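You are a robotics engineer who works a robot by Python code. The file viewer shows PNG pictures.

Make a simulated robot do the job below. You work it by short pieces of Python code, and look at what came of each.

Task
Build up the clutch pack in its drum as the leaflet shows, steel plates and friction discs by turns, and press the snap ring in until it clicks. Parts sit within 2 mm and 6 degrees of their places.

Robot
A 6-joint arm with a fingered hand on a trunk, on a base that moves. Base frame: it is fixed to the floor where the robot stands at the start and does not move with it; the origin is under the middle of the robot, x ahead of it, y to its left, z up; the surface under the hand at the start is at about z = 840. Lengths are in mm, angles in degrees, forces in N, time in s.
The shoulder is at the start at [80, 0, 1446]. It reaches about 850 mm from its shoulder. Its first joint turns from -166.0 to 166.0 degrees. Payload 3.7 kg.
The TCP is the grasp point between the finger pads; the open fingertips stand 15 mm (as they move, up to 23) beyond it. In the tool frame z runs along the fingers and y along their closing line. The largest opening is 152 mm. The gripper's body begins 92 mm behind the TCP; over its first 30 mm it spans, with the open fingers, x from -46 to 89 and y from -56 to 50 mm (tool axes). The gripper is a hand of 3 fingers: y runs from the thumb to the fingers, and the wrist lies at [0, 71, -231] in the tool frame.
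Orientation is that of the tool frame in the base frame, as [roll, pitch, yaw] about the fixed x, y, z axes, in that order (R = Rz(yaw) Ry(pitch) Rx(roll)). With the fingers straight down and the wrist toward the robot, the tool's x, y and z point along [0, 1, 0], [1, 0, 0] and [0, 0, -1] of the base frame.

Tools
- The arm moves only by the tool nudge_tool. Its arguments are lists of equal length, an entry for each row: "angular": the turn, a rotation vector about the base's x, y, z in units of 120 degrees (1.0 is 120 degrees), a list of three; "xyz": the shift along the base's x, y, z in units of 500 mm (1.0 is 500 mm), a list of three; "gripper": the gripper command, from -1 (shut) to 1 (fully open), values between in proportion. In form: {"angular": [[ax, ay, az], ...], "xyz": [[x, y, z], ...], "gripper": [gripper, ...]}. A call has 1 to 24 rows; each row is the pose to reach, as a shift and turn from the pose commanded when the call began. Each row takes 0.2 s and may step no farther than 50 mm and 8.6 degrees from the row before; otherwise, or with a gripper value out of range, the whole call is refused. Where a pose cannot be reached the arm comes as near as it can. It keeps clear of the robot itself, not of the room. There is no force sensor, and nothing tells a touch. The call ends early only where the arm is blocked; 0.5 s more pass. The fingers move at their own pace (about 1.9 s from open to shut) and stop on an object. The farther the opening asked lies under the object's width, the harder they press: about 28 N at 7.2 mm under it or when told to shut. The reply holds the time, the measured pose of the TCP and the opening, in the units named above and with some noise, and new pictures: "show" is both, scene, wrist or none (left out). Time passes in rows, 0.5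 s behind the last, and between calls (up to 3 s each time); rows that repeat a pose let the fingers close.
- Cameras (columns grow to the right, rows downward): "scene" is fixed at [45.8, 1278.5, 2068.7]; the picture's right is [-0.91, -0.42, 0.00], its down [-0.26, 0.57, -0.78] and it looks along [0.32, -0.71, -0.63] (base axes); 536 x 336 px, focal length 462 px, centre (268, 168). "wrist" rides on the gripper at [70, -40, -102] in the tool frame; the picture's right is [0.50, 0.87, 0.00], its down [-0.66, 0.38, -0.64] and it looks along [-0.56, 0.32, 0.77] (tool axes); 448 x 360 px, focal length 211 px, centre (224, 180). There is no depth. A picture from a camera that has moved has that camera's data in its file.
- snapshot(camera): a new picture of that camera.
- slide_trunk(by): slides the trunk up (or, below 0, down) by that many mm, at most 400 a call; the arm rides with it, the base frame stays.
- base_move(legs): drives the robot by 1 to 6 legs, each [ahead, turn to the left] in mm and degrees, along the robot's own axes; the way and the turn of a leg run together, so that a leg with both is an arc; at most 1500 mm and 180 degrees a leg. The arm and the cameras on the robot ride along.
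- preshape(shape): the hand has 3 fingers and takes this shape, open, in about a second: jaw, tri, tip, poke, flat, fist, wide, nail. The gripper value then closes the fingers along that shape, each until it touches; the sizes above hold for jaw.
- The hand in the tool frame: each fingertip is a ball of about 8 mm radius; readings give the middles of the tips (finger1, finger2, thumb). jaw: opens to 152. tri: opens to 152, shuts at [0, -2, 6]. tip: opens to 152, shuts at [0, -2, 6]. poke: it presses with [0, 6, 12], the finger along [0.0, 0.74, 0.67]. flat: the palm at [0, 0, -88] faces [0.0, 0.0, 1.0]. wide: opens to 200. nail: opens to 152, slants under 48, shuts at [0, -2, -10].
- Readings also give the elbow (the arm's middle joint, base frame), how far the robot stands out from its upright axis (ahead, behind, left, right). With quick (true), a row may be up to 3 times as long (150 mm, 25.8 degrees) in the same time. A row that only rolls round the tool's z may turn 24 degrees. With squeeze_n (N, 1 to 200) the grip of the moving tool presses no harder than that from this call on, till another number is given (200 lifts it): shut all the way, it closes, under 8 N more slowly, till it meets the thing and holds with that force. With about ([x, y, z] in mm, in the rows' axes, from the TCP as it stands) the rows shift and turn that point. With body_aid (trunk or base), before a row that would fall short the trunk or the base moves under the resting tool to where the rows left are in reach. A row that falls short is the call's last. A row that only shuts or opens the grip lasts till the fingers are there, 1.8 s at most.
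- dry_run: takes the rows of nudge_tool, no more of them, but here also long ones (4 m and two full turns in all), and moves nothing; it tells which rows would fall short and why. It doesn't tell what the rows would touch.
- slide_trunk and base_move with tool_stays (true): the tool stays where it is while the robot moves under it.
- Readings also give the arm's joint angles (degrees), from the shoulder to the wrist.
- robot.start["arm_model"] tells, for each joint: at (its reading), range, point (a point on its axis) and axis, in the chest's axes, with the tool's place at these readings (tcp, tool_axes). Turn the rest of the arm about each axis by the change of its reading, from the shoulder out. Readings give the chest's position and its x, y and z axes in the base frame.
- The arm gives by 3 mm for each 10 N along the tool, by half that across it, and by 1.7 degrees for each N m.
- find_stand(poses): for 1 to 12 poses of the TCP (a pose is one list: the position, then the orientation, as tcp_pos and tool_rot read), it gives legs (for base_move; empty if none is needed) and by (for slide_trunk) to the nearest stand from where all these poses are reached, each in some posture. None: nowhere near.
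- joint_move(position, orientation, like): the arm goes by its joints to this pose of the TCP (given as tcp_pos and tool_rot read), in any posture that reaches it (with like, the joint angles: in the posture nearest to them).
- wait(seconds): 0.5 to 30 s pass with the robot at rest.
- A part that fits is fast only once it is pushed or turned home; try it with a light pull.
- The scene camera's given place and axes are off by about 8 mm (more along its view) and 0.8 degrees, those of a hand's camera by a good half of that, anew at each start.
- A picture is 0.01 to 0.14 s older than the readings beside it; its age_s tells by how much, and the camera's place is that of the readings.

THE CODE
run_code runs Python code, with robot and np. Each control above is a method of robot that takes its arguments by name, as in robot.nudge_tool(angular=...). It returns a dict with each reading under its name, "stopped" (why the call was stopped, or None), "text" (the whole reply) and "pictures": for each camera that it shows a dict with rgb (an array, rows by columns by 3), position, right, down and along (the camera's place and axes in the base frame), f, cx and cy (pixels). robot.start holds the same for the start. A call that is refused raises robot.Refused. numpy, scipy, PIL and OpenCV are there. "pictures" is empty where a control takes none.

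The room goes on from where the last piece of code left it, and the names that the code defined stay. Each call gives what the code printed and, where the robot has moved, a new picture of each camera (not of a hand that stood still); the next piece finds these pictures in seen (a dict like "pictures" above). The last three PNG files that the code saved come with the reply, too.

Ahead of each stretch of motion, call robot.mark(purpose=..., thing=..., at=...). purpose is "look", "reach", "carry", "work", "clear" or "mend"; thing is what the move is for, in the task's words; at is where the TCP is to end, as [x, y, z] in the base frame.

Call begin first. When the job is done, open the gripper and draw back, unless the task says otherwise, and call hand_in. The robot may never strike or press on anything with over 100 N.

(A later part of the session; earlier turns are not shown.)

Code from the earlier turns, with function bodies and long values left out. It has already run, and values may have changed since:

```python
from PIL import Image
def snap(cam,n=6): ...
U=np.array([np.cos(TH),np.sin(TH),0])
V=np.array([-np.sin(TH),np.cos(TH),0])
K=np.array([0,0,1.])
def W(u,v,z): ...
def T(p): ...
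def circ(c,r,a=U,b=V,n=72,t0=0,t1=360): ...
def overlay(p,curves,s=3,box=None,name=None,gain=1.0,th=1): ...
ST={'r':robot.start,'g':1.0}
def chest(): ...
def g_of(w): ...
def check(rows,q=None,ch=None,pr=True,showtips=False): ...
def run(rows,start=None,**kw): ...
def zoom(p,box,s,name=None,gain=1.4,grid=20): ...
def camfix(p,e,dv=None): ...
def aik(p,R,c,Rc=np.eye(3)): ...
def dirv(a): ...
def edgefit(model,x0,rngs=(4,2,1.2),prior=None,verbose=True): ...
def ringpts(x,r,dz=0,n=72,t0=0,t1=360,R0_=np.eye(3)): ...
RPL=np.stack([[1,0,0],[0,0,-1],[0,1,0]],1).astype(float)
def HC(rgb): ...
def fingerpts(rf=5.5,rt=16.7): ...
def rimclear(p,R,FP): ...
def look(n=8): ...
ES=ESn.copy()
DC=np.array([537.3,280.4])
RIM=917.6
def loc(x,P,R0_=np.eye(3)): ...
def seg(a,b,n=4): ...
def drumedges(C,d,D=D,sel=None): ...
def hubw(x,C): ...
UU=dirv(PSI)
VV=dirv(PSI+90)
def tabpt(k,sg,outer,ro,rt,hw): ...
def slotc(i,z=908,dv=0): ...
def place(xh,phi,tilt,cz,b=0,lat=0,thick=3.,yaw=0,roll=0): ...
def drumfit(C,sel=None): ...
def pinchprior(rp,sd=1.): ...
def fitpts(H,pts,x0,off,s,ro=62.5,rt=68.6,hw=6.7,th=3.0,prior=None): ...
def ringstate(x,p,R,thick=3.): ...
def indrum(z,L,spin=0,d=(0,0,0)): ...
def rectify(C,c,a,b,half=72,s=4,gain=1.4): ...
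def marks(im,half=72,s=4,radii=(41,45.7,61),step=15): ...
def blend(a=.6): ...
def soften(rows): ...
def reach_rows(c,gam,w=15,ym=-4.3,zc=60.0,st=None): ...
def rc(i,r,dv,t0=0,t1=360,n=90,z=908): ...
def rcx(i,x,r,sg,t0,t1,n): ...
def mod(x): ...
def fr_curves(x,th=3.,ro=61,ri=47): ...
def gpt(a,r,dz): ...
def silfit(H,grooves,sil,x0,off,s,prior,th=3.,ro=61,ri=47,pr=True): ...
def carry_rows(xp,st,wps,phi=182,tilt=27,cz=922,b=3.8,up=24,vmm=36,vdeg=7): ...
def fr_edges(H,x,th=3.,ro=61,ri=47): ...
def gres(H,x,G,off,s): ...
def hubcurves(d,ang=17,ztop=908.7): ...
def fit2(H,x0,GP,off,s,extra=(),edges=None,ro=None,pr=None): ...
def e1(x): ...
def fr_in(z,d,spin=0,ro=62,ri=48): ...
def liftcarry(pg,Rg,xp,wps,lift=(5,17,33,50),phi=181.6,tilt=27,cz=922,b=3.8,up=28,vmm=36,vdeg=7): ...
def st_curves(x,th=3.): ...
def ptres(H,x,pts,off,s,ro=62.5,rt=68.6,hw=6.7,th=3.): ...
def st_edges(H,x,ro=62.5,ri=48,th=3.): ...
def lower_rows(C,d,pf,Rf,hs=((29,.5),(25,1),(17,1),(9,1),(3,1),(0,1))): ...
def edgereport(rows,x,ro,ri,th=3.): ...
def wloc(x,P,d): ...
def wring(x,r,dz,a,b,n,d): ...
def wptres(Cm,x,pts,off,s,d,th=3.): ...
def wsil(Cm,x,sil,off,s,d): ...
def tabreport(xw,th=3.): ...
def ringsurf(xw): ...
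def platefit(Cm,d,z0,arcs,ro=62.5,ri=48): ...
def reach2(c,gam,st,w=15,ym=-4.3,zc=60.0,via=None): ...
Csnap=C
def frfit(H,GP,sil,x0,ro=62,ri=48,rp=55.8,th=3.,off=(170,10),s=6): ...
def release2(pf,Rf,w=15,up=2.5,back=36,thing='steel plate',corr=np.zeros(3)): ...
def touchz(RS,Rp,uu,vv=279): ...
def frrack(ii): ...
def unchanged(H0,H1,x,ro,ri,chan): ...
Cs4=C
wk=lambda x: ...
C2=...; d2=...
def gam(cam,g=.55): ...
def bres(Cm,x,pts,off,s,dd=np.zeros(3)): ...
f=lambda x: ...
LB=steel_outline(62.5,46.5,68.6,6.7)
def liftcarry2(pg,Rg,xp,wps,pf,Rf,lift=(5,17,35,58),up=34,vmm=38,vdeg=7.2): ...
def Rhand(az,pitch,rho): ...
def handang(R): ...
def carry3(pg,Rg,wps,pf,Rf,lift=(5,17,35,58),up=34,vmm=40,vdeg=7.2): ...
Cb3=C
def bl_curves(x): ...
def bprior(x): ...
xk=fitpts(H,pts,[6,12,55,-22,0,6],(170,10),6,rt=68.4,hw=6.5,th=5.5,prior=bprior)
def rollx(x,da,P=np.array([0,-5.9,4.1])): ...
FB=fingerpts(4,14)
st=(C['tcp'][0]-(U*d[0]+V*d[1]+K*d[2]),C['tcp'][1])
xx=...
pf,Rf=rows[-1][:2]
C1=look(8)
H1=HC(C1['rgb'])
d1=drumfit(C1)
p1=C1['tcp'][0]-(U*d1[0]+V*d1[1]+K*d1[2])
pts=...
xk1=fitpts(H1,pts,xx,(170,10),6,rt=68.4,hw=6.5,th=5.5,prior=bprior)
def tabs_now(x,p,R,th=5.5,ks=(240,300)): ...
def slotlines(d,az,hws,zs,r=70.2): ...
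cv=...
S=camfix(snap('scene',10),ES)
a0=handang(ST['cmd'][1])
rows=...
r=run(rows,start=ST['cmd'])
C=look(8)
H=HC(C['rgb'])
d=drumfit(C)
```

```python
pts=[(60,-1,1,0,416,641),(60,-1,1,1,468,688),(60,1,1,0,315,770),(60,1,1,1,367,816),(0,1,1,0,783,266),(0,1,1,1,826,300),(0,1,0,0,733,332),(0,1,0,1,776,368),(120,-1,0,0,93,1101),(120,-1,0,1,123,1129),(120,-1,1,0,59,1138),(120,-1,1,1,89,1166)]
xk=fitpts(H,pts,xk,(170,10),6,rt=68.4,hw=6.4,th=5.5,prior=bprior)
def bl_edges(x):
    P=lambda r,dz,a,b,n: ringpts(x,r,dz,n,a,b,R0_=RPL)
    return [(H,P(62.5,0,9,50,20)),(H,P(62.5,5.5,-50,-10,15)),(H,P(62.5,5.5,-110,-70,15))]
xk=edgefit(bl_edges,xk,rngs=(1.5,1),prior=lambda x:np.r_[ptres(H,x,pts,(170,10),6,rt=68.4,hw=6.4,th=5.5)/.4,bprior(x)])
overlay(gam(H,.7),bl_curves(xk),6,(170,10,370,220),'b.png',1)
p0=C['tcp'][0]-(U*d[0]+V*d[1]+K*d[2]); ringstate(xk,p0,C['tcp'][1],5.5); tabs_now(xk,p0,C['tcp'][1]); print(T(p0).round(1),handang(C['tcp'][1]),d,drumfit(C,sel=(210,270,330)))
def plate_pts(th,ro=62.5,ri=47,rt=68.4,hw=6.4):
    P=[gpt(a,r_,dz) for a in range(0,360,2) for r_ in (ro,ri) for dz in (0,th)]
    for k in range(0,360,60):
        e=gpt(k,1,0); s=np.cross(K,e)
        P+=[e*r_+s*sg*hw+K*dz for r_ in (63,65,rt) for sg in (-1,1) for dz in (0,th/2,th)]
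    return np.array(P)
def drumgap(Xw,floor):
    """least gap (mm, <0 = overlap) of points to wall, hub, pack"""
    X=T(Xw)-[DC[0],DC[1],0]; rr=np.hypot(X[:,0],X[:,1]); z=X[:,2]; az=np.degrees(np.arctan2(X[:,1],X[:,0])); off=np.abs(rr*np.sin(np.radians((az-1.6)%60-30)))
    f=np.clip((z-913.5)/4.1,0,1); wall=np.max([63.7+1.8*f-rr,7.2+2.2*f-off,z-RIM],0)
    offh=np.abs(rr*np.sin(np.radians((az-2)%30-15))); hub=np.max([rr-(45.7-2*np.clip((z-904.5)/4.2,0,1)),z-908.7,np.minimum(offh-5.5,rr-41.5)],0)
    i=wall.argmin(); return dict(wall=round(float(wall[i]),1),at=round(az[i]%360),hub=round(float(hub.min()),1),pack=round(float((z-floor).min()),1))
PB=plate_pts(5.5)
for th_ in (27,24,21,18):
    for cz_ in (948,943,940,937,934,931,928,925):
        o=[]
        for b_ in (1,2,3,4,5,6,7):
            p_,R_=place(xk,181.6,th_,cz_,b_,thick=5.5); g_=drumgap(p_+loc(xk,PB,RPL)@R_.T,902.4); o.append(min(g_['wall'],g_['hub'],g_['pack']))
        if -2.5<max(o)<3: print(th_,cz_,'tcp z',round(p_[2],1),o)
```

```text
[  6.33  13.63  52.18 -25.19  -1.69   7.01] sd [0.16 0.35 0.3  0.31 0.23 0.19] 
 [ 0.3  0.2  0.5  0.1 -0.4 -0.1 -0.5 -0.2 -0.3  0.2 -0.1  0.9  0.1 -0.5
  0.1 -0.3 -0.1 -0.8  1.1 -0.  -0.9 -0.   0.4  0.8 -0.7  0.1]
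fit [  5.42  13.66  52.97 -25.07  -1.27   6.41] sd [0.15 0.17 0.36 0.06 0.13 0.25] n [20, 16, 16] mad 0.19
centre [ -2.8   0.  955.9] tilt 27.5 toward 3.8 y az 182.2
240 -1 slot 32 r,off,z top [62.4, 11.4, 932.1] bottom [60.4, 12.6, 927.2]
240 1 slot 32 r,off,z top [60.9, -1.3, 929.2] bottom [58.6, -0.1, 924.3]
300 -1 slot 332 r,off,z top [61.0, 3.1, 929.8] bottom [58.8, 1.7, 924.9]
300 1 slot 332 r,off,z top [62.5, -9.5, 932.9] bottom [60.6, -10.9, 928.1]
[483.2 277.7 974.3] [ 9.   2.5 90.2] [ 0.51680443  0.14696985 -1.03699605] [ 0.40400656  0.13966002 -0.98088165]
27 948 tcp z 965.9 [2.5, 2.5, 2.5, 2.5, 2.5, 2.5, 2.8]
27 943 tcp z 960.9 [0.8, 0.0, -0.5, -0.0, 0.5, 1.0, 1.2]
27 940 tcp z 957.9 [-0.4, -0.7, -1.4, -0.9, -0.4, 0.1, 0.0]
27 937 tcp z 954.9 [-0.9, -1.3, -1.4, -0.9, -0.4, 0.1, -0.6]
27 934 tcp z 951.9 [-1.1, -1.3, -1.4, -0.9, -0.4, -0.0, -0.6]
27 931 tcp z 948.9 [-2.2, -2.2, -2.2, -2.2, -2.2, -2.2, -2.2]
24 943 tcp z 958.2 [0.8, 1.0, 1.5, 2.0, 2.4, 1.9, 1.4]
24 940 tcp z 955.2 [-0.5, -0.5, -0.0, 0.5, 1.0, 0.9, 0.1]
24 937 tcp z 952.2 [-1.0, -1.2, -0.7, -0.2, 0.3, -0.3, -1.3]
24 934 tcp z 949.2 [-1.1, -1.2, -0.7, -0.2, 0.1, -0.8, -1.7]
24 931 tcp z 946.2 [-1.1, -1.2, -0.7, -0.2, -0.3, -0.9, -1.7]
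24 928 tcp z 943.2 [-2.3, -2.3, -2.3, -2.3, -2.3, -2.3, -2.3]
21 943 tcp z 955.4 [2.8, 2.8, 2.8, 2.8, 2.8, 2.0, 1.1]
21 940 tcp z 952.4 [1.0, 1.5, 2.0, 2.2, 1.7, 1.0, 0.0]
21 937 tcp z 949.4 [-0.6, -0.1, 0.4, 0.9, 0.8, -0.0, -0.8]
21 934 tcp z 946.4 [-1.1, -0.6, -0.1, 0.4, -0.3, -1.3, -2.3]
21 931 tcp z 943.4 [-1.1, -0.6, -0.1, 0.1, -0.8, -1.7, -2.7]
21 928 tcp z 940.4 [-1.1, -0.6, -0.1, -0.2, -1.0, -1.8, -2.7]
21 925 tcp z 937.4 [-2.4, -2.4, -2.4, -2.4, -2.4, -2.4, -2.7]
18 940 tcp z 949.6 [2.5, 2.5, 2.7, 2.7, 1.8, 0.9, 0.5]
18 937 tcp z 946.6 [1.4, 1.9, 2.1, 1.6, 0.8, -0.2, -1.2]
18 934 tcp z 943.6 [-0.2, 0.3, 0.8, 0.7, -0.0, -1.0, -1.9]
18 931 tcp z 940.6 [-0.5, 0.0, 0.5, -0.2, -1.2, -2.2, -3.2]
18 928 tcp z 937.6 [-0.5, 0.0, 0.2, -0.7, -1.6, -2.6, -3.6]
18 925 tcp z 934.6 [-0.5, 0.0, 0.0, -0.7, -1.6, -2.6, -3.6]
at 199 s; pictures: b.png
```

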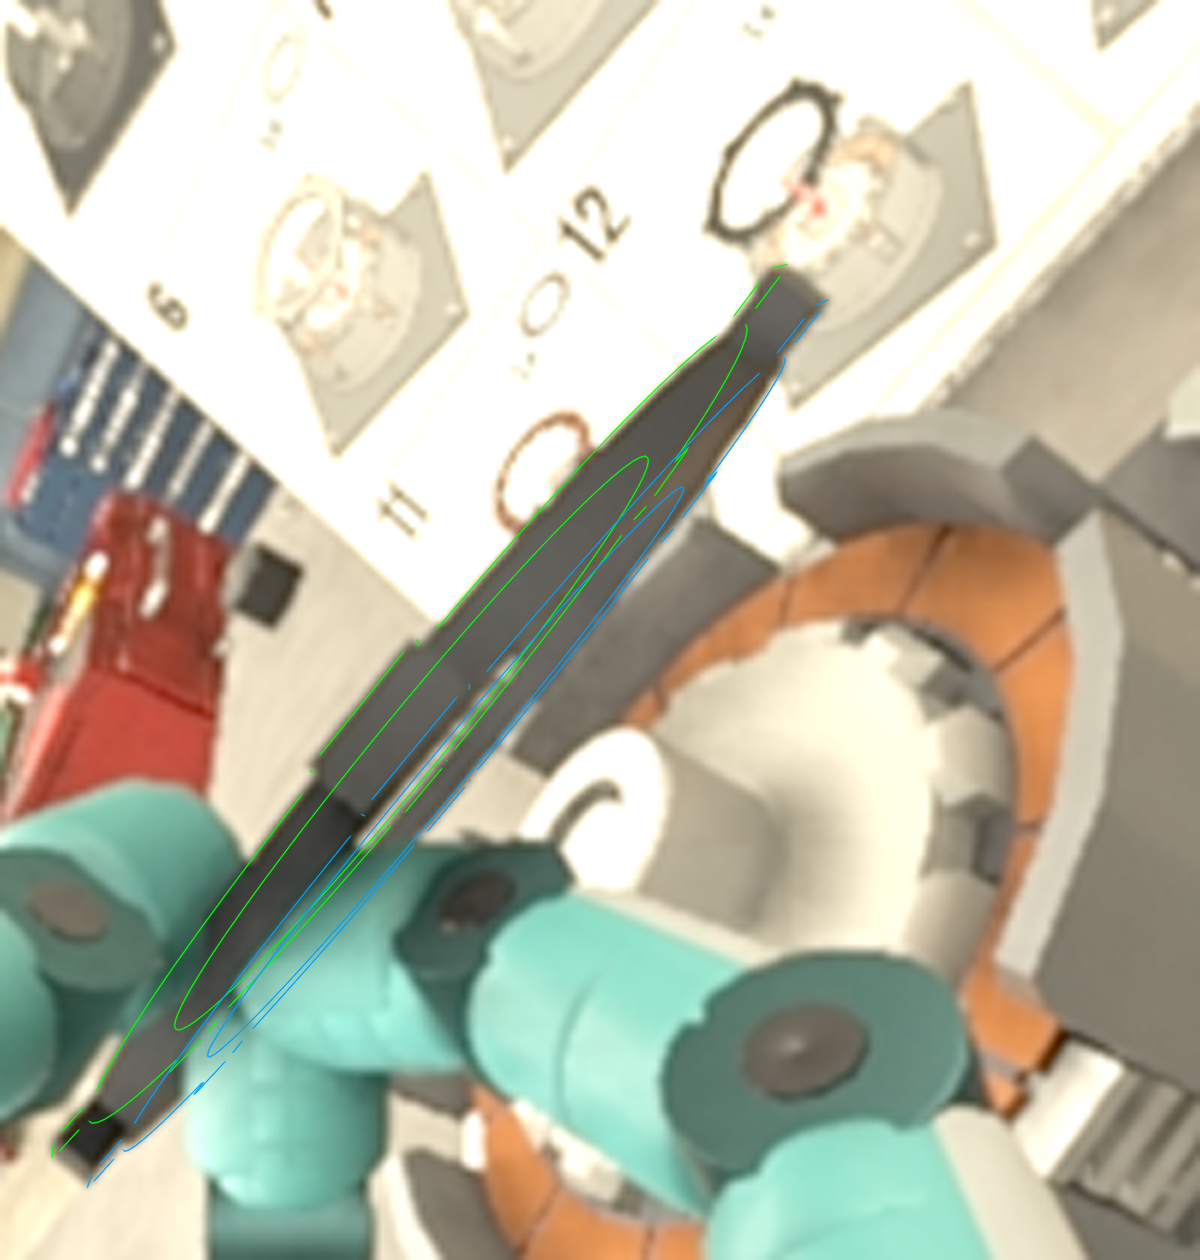

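```python
xk_=np.array([5.8,13.65,52.6,-25.1,-1.45,6.65])
rows=[]
for th_,b_,cz_ in ((27,3,955),(26.3,5.5,951),(26,5.5,945),(26,5.5,941.3),(26,5.5,940)):
    p_,R_=place(xk_,181.6,th_,cz_,b_,thick=5.5); rows.append((p_,R_,-1)); print(T(p_).round(1),handang(R_),drumgap(p_+loc(xk_,PB,RPL)@R_.T,902.4))
o=check(rows,pr=False); print([q.round(0) for q,e_ in o][-1],max(e_ for q,e_ in o)); pf,Rf=rows[-1][:2]
robot.mark(purpose='carry',thing='black end plate',at=pf.tolist()); r=run(rows,start=(p0,C['tcp'][1]))
C1=look(8); H1=HC(C1['rgb']); d1=drumfit(C1); p1=C1['tcp'][0]-(U*d1[0]+V*d1[1]+K*d1[2]); print(d1.round(2),T(p1-pf).round(1),np.round(r['fingertips'],1)); ringstate(xk_,p1,C1['tcp'][1],5.5); tabs_now(xk_,p1,C1['tcp'][1])
overlay(gam(H1,.7),bl_curves(xk_),6,(170,10,370,220),'b.png',1); zoom(gam(H1,.7),(170,10,370,220),6,'a.png',1,0);
```

```text
[489.1 278.6 972.8] [ 8.4  1.9 89.7] {'wall': 6.6, 'at': 28, 'hub': 15.5, 'pack': 21.8}
[491.4 278.7 968.2] [ 8.4  1.2 89.8] {'wall': 4.1, 'at': 336, 'hub': 16.6, 'pack': 18.4}
[491.3 278.7 961.9] [ 8.4  0.9 89.9] {'wall': 2.3, 'at': 38, 'hub': 13.2, 'pack': 12.7}
[491.3 278.7 958.2] [ 8.4  0.9 89.9] {'wall': 0.5, 'at': 38, 'hub': 9.5, 'pack': 9.0}
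[491.3 278.7 956.9] [ 8.4  0.9 89.9] {'wall': 0.1, 'at': 38, 'hub': 8.2, 'pack': 7.7}
[  44.    7.   57. -159.  -70.  -24.] 2.8529376650967243e-12
t 199.9 stopped None uvz [491.1 278.9 956.2] rot [-90.9, 0.2, -103.8] w 7.3 q [44.4, 6.2, 0.0, 57.6, -159.4, -69.3, -23.7] chest [3.9, 4.9, 1373.7]
[-0.34 -0.85 -1.72] [-0.7  0.3  1.1] [[  2.9   2.3   0.3]
 [ -3.    1.6   1.6]
 [ -0.6 -12.6   7.7]]
centre [4.80e+00 6.00e-01 9.41e+02] tilt 26.1 toward 1.5 y az 181.7
240 -1 slot 32 r,off,z top [69.2, 6.9, 918.9] bottom [67.3, 8.1, 914.0]
240 1 slot 32 r,off,z top [68.6, -5.8, 916.0] bottom [66.4, -4.6, 911.1]
300 -1 slot 332 r,off,z top [68.2, 6.9, 915.9] bottom [66.0, 5.7, 911.0]
300 1 slot 332 r,off,z top [68.7, -5.8, 918.8] bottom [66.7, -7.0, 913.8]
at 200 s; pictures: scene, wrist, b.png, a.png
```

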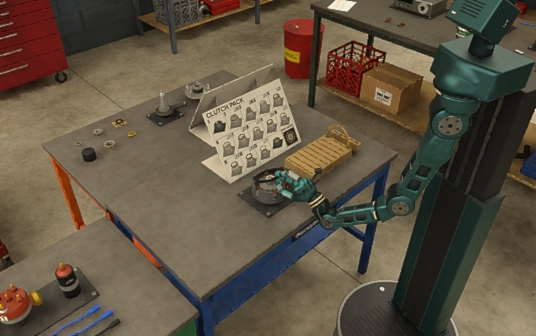

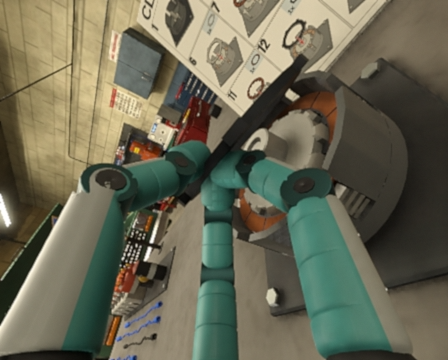

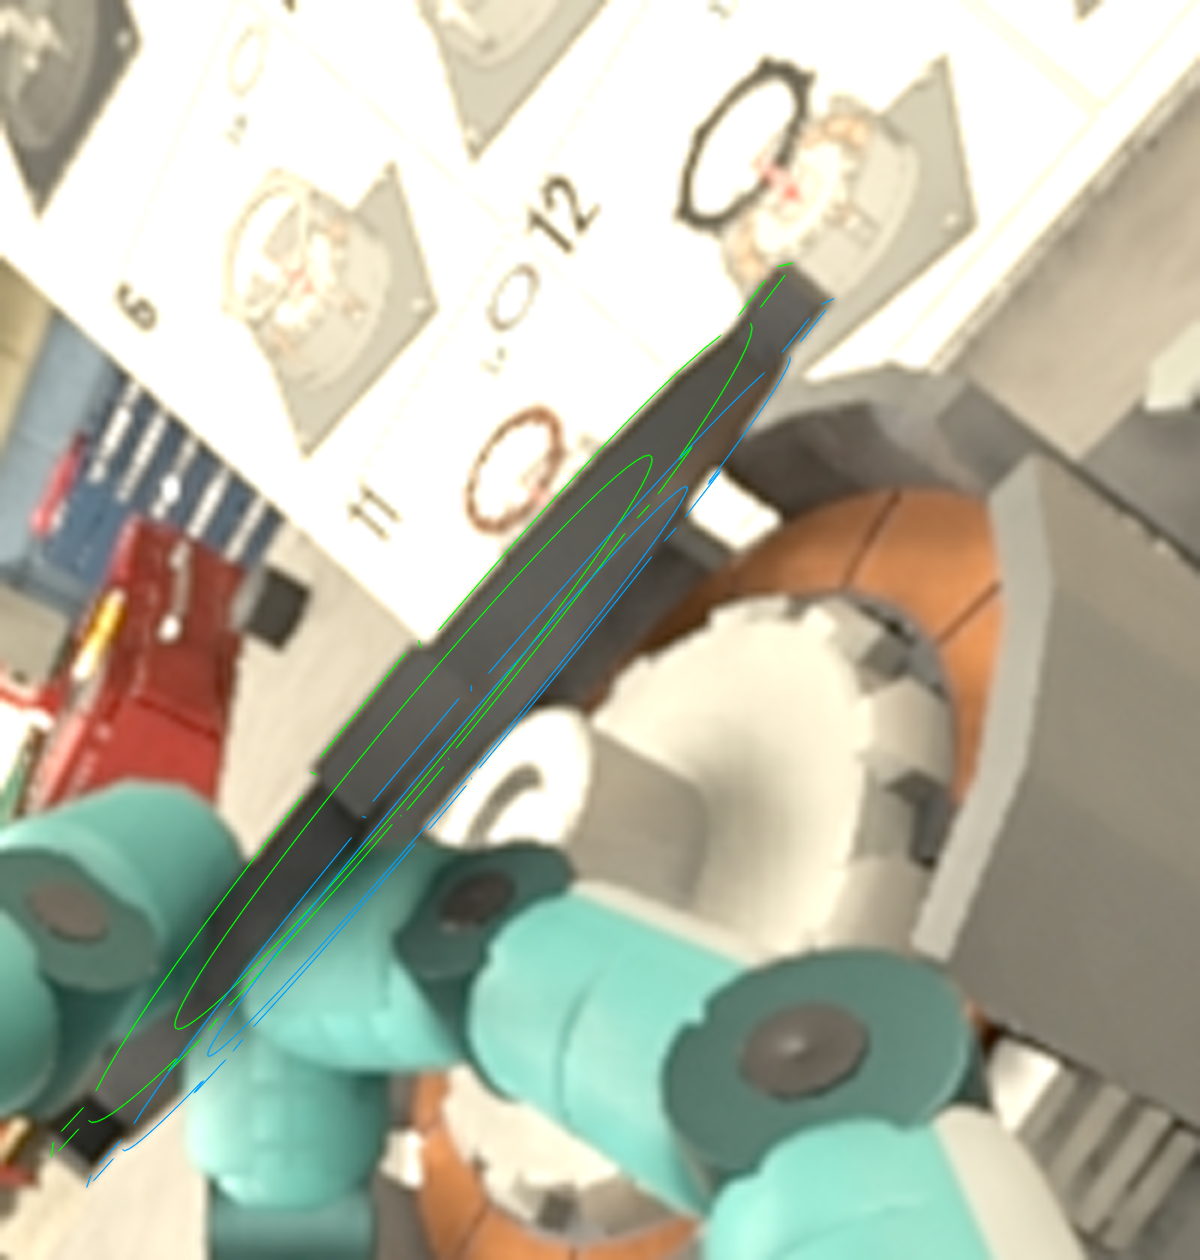

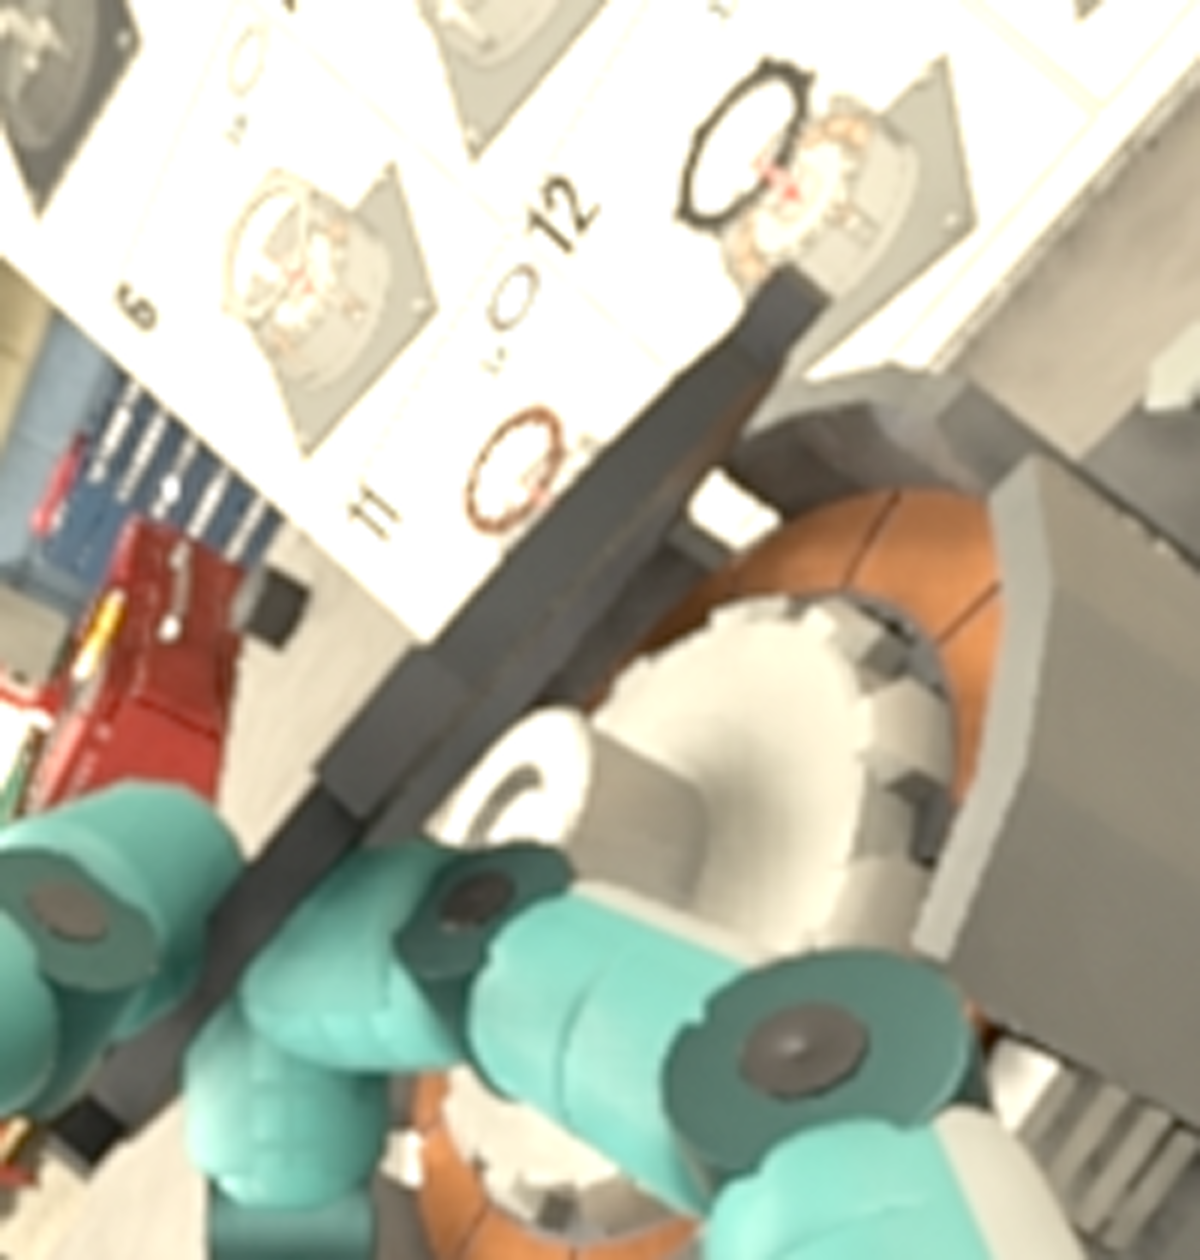

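```python
g=g_of(18); FO2=fingerpts(13,17); b_=dirv(181.6)
rows=[(pf+K*h+b_*k,Rf,g) for h,k in ((0,0),(-4,2),(-4,6),(0,28),(8,36))]
print([round(rimclear(p,R,FO2),1) for p,R,_ in rows],[q.round(0) for q,e_ in check(rows,pr=False)][-1])
assert min(rimclear(p,R,FO2) for p,R,_ in rows)>1.5
robot.mark(purpose='clear',thing='black end plate',at=rows[-1][0].tolist()); r=run(rows,start=ST['cmd'])
C2=look(10); d2=drumfit(C2); print(d2.round(2)); zoom(gam(C2,.8),(200,30,400,250),6,'a.png',1,0)
overlay(gam(C2,.8),[(l,(255,0,255)) for l in indrum(907.9,LB,30,d2)]+[m[1] for m in drumedges(C2,d2)],6,(200,30,400,250),'b.png',1)
S=camfix(snap('scene',10),ES); zoom(S,(240,155,310,215),14,'c.png',1.5,0);
```

```text
[np.float64(9.5), np.float64(5.5), np.float64(6.9), np.float64(18.7), np.float64(39.6)] [  40.    0.   67. -156.  -68.  -29.]
t 202.2 stopped None uvz [456.  277.6 966.1] rot [-91.0, 0.3, -103.9] w 17.3 q [40.3, -0.2, 0.0, 67.6, -155.8, -67.4, -28.8] chest [4.0, 5.0, 1373.7]
[ 0.93 -0.92 -2.24]
at 202 s; pictures: scene, wrist, a.png, b.png, c.png
```

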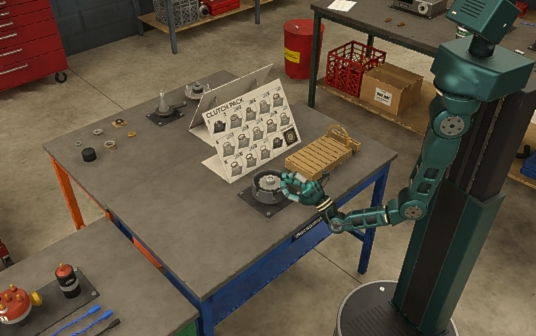

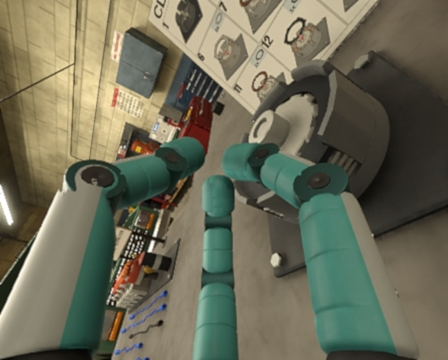

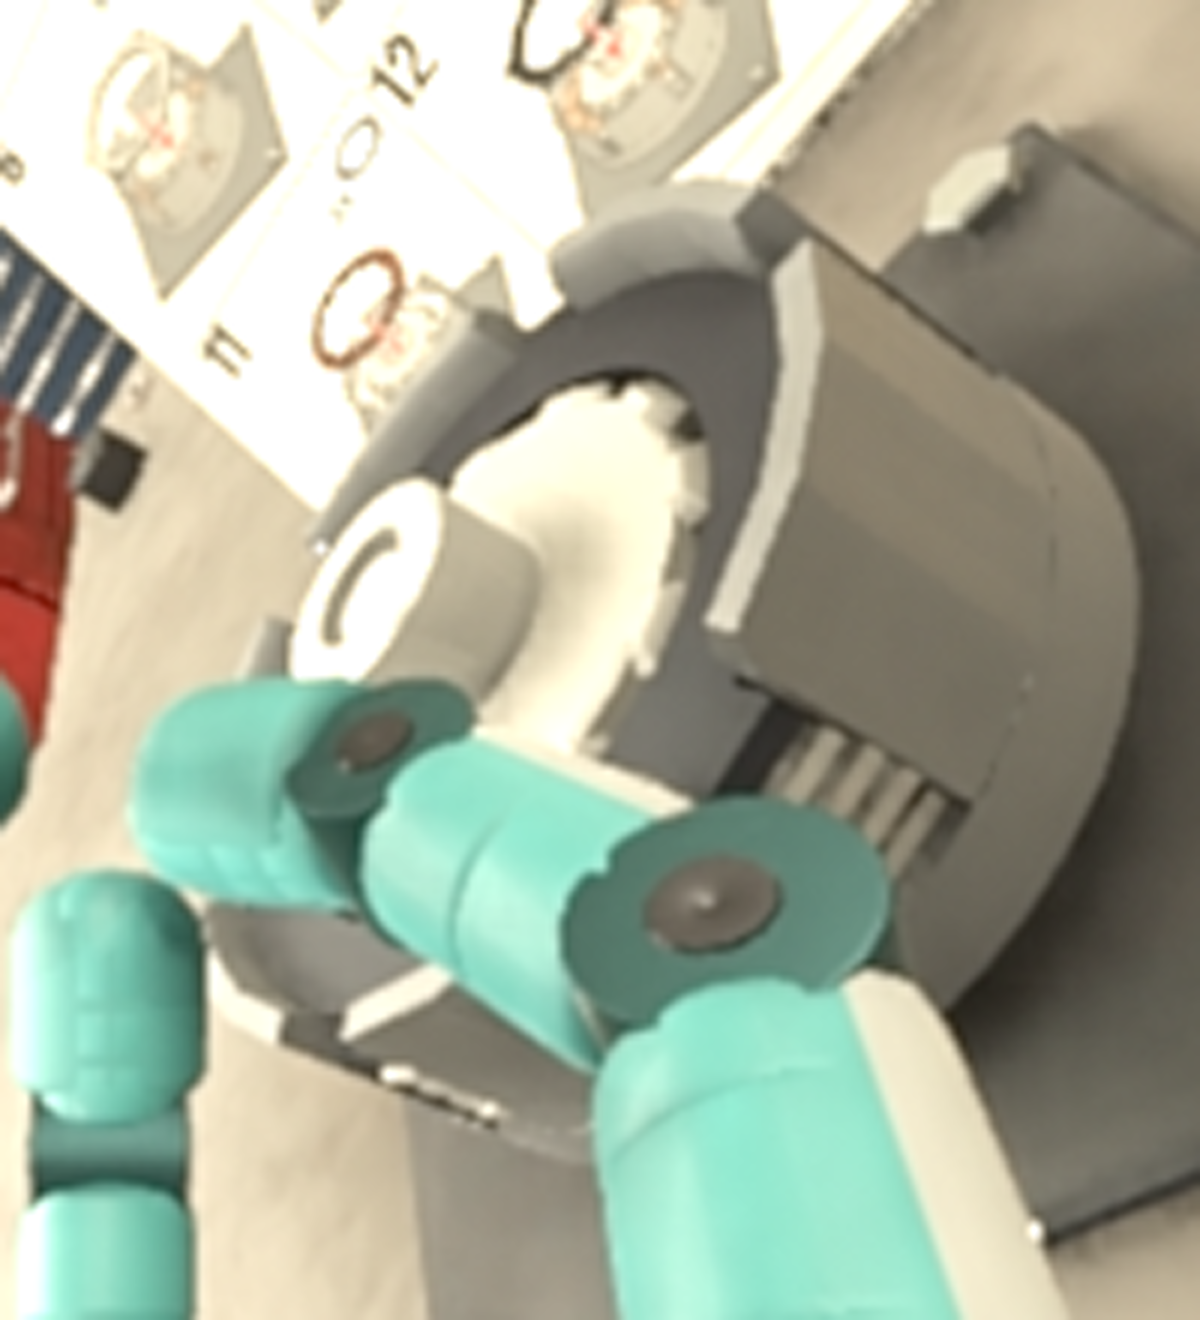

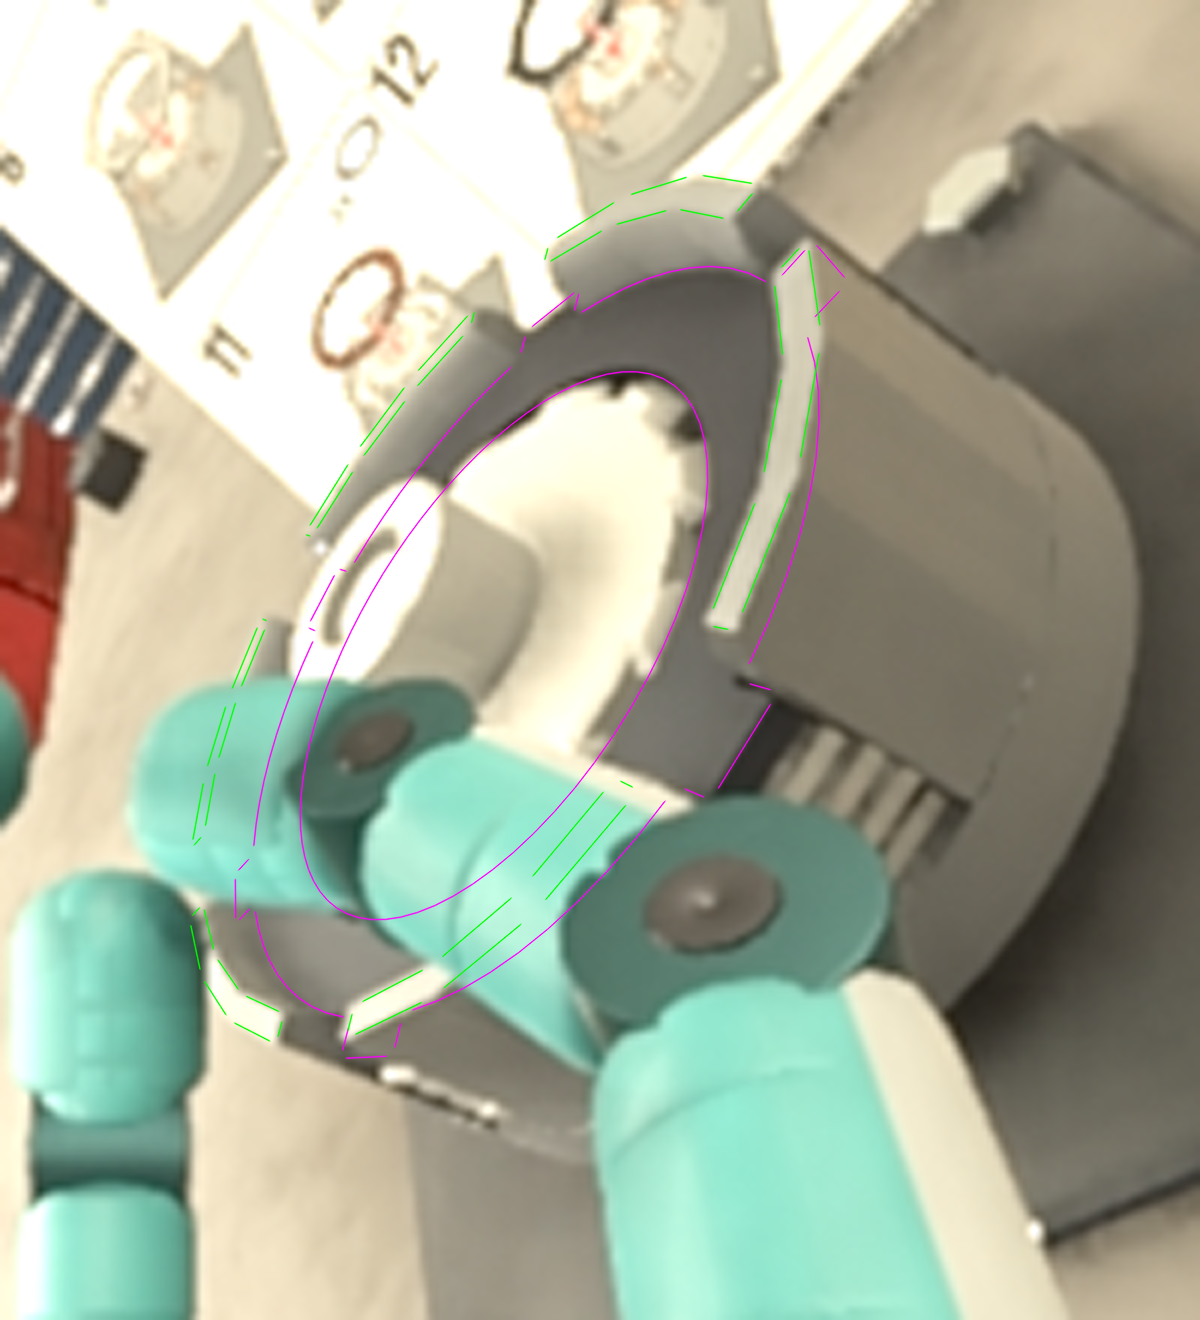

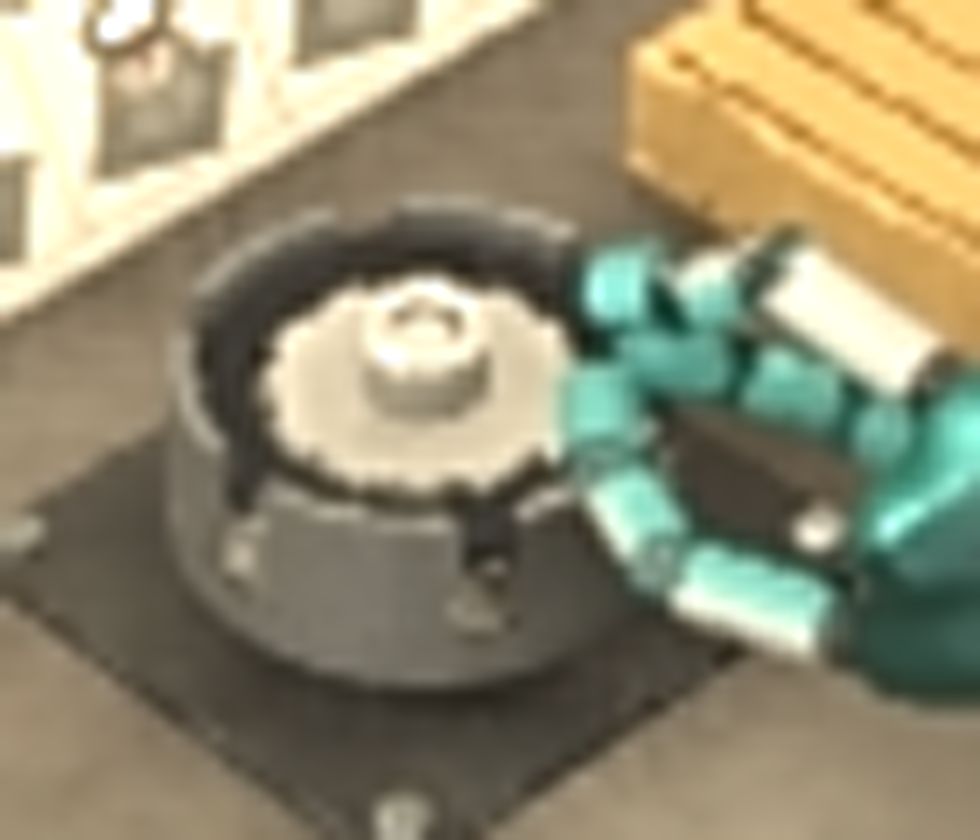

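```python
YEL=(.5,.5,-1)
def sr(x,r,sg,a,b,n,dd): return circ(slotc(8)+UU*x[0]+VV*(x[1]+sg*x[5]/2)+K*x[2]+dd,r,-UU,K,n,a,b)
def mod(x):
    A_=VV*.6-K*1.+x[6:9]; B_=UU*.7+VV*.88+K*.57+x[9:12]
    return [(Csnap,sr(x,x[3],-1,-5,62,30,A_),0,YEL),(Csnap,sr(x,x[4],1,-5,70,30,A_),0,YEL),(Csnap,sr(x,x[3],1,98,180,30,A_),0,YEL),(Csnap,sr(x,x[4],-1,110,180,25,A_),0,YEL),(Csnap,sr(x,x[3],1,72,86,6,A_),0,YEL),
            (Cb3,sr(x,x[3],1,-14,5,10,B_),0,YEL),(Cb3,sr(x,x[4],-1,-14,5,10,B_),0,YEL),(Cb3,sr(x,x[3],1,62,86,10,B_),0,YEL),(Cb3,sr(x,x[3],-1,100,135,12,B_),0,YEL),(Cb3,sr(x,x[4],1,100,135,12,B_),0,YEL),(Cb3,sr(x,x[4],-1,65,86,8,B_),0,YEL)]
xn=edgefit(mod,[0,0,0,62,54,3.5,0,0,0,0,0,0],rngs=(3,2,1.2),prior=lambda x:np.r_[x[:3]/[.5,1,2],x[6:]/.7])
im1=overlay(Csnap,[m[1] for m in mod(xn)[:5]],7,(45,0,150,150),gain=1.3); im2=overlay(Cb3,[m[1] for m in mod(xn)[5:]],7,(230,70,335,220),gain=1.3); Image.fromarray(np.hstack([im1,im2])).save('a.png')
def leafcrop(Cm,box,s): return np.rot90(zoom(Cm,box,s,None,1.0,0),2)
Image.fromarray(np.ascontiguousarray(leafcrop(Cs4,(145,65,255,165),11))).save('b.png')
```

```text
fit [ 3.000e-02  1.570e+00  1.220e+00  6.077e+01  5.297e+01  3.240e+00
 -3.620e+00  3.400e-01 -2.200e-01  4.400e-01 -5.000e-02  3.900e-01] sd [0.49 0.65 0.62 0.36 0.29 0.12 0.96 0.73 0.6  0.93 0.58 0.62] n [31, 31, 31, 4, 6, 3, 5, 11, 12, 0, 7] mad 0.18
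at 202 s; pictures: a.png, b.png
```

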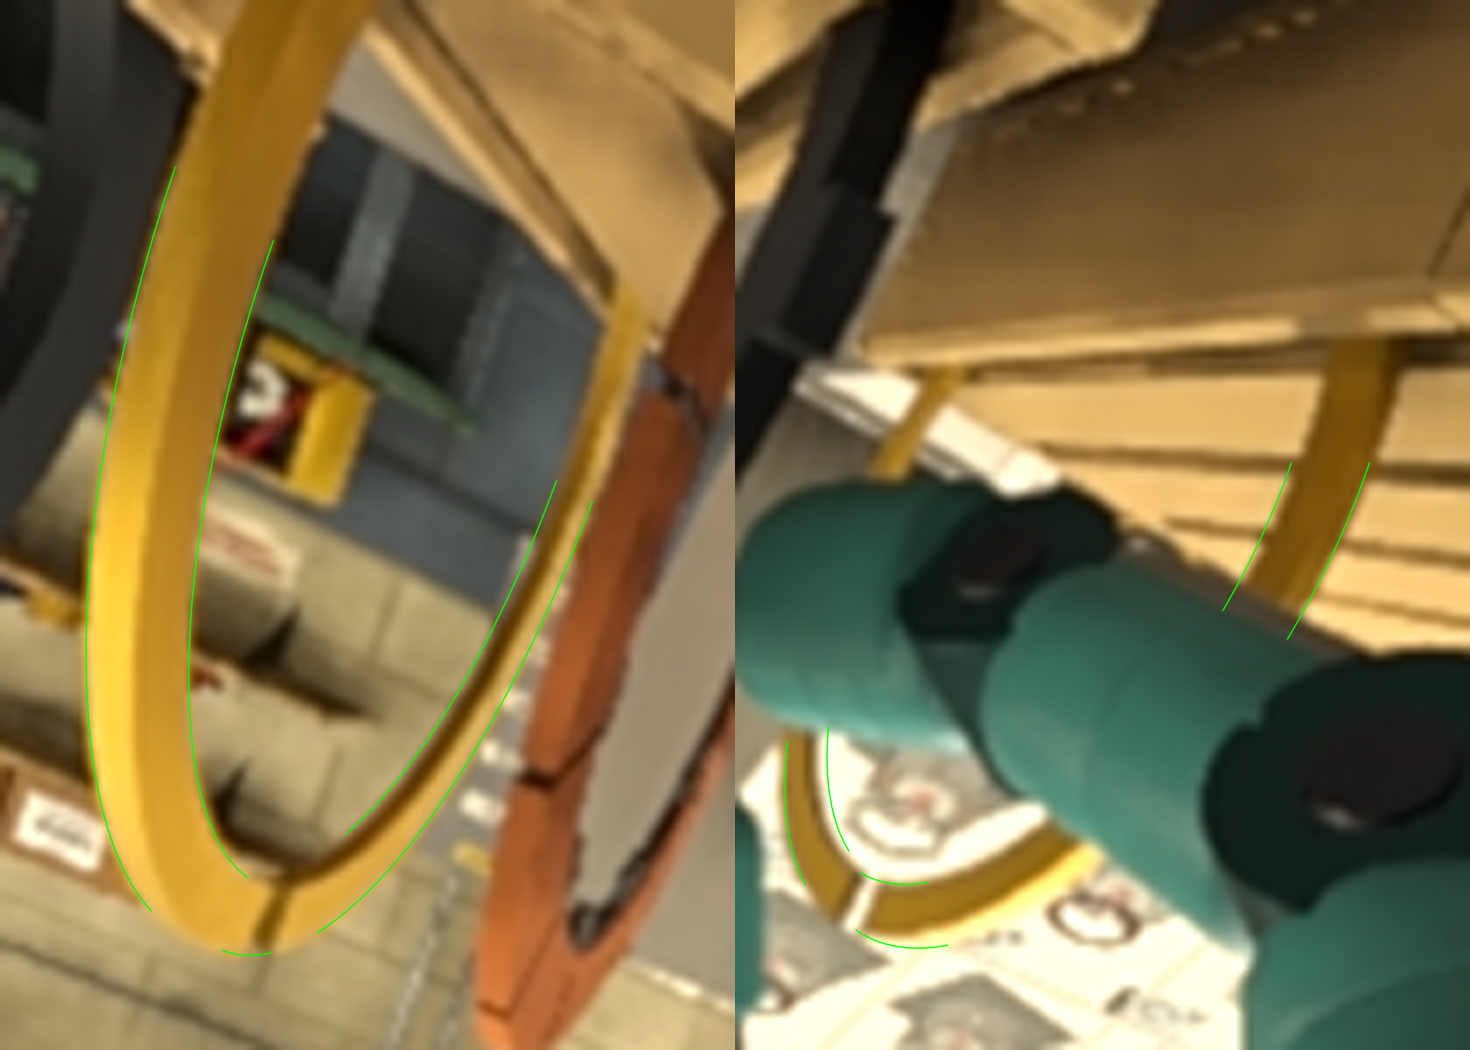

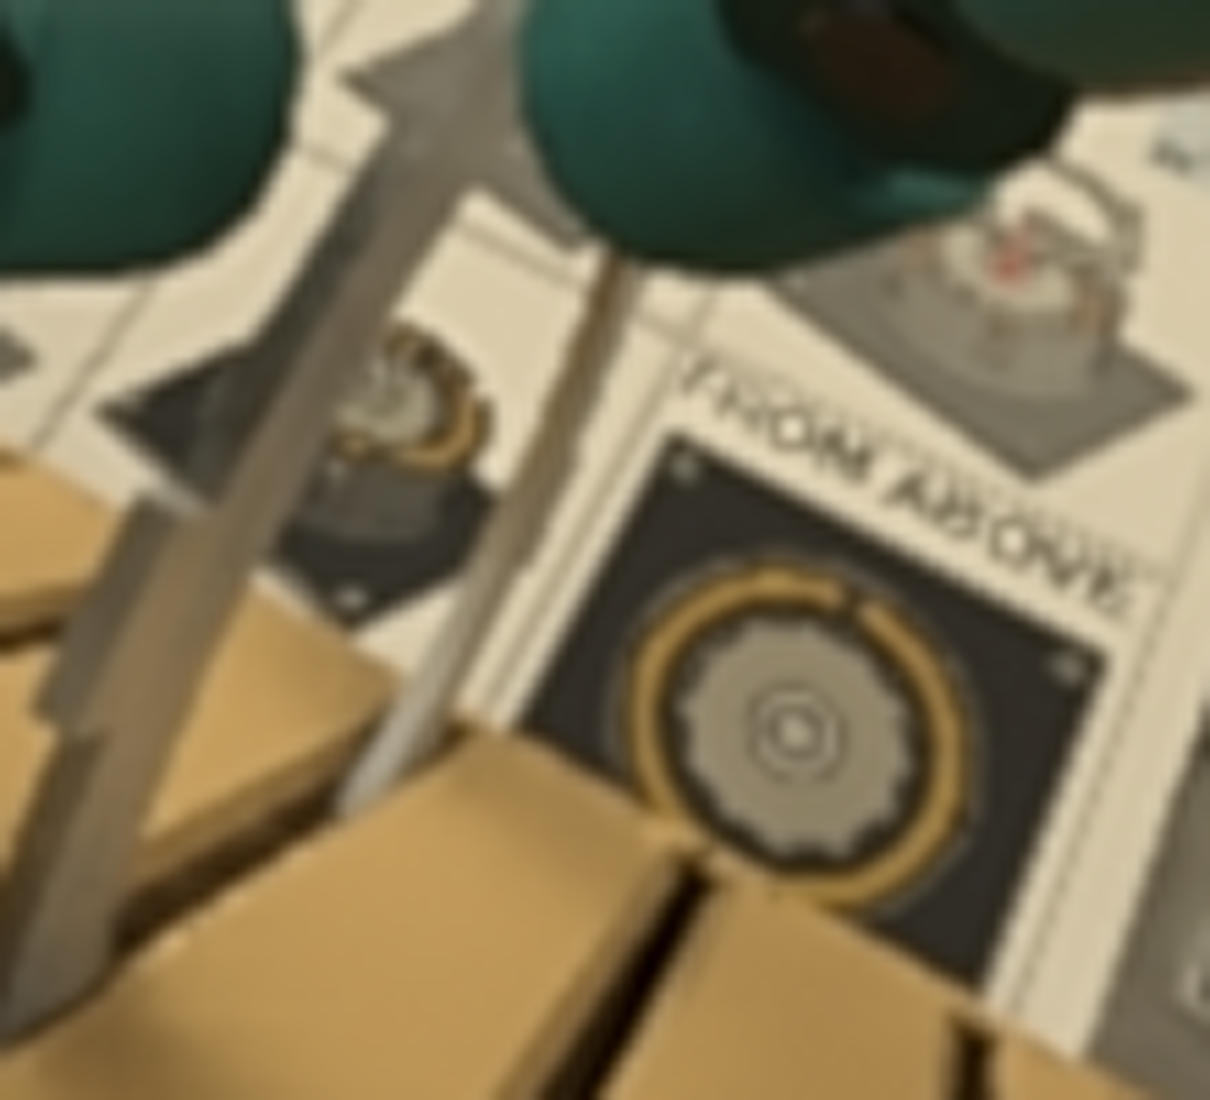

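```python
def mod(x):
    A_=VV*.6-K*1.+x[6:9]; B_=UU*.7+VV*.88+K*.57+x[9:12]
    return [(Csnap,sr(x,x[3],-1,5,62,30,A_)),(Csnap,sr(x,x[4],1,-5,70,30,A_)),(Csnap,sr(x,x[3],1,98,170,30,A_)),(Csnap,sr(x,x[4],-1,110,185,25,A_)),(Csnap,sr(x,x[3],1,72,86,6,A_)),
            (Cb3,sr(x,x[3],1,-20,-2,10,B_)),(Cb3,sr(x,x[4],-1,-20,-2,10,B_)),(Cb3,sr(x,x[3],1,62,86,10,B_)),(Cb3,sr(x,x[3],-1,100,135,12,B_)),(Cb3,sr(x,x[4],1,105,135,12,B_)),(Cb3,sr(x,x[4],-1,65,86,8,B_))]
xn=edgefit(mod,[0,.5,0,61.5,54,3.2,0,0,0,0,0,0],rngs=(2,1.5,1),prior=lambda x:np.r_[x[:3]/[.5,1,2],x[6:]/.5])
gp=lambda dd:[(seg(sr(xn,xn[4],s_,a,a+1,1,dd)[0],sr(xn,xn[3],s_,a,a+1,1,dd)[0],2),(0,160,255)) for a,s_ in ((88,-1),(92,-1))]
im1=overlay(Csnap,[m[1] for m in mod(xn)[:5]]+gp(VV*.6-K*1.+xn[6:9]),7,(45,0,150,150),gain=1.3); im2=overlay(Cb3,[m[1] for m in mod(xn)[5:]]+gp(UU*.7+VV*.88+K*.57+xn[9:12]),7,(230,70,335,220),gain=1.3); Image.fromarray(np.hstack([im1,im2])).save('a.png')
ch=chest(); print('shoulder',T(ch[0]+ch[1]@[80,0,98]).round(0))
for gam_ in (60,67,75):
    Rq=Rhand(1.6,90-gam_,180); pq=slotc(8)-Rq@[0,-4.3,62]
    print('grasp',gam_,[np.round(q).tolist() for q in aik(pq,Rq,*ch)],'lifted',[np.round(q).tolist() for q in aik(pq+K*60,Rq,*ch)])
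    xq=np.array([0,-3,62,-3,0,0.])
    for tl in (17,25):
        p_,R_=place(xq,361.6-gam_,tl,928,2); print('  release',tl,T(p_).round(0),'wrist',T(p_+R_@[0,71,-231]).round(0),[np.round(q).tolist() for q in aik(p_,R_,*ch)])
```

```text
fit [ 1.000e-02 -7.000e-02 -8.100e-01  6.248e+01  5.533e+01  3.200e+00
  2.100e-01 -5.000e-02  5.000e-02 -2.100e-01  3.000e-02 -1.000e-01] sd [0.45 0.37 0.42 0.25 0.25 0.13 0.48 0.42 0.38 0.55 0.37 0.38] n [2, 24, 24, 26, 5, 11, 11, 6, 12, 9, 9] mad 0.15
shoulder [  19.   84. 1472.]
grasp 60 [[124.0, 22.0, 73.0, 68.0, -94.0, 24.0], [124.0, 22.0, 73.0, -112.0, 94.0, -156.0]] lifted [[124.0, 22.0, 85.0, 69.0, -99.0, 35.0], [124.0, 22.0, 85.0, -111.0, 99.0, -145.0]]
  release 17 [568. 231. 942.] wrist [694.  25. 929.] []
  release 25 [567. 233. 950.] wrist [693.  28. 971.] []
grasp 67 [[126.0, 20.0, 68.0, 73.0, -92.0, 13.0], [126.0, 20.0, 68.0, -107.0, 92.0, -167.0]] lifted [[126.0, 20.0, 82.0, 73.0, -96.0, 26.0], [126.0, 20.0, 82.0, -107.0, 96.0, -154.0]]
  release 17 [562. 227. 942.] wrist [662.   8. 929.] []
  release 25 [561. 230. 950.] wrist [661.  11. 971.] []
grasp 75 [[128.0, 20.0, 59.0, 78.0, -90.0, -1.0], [128.0, 20.0, 59.0, -102.0, 90.0, 179.0]] lifted [[128.0, 18.0, 76.0, 79.0, -93.0, 13.0], [128.0, 18.0, 76.0, -101.0, 93.0, -167.0]]
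  release 17 [554. 224. 942.] wrist [623.  -7. 929.] []
  release 25 [553. 227. 950.] wrist [622.  -4. 971.] []
at 202 s; pictures: a.png
```

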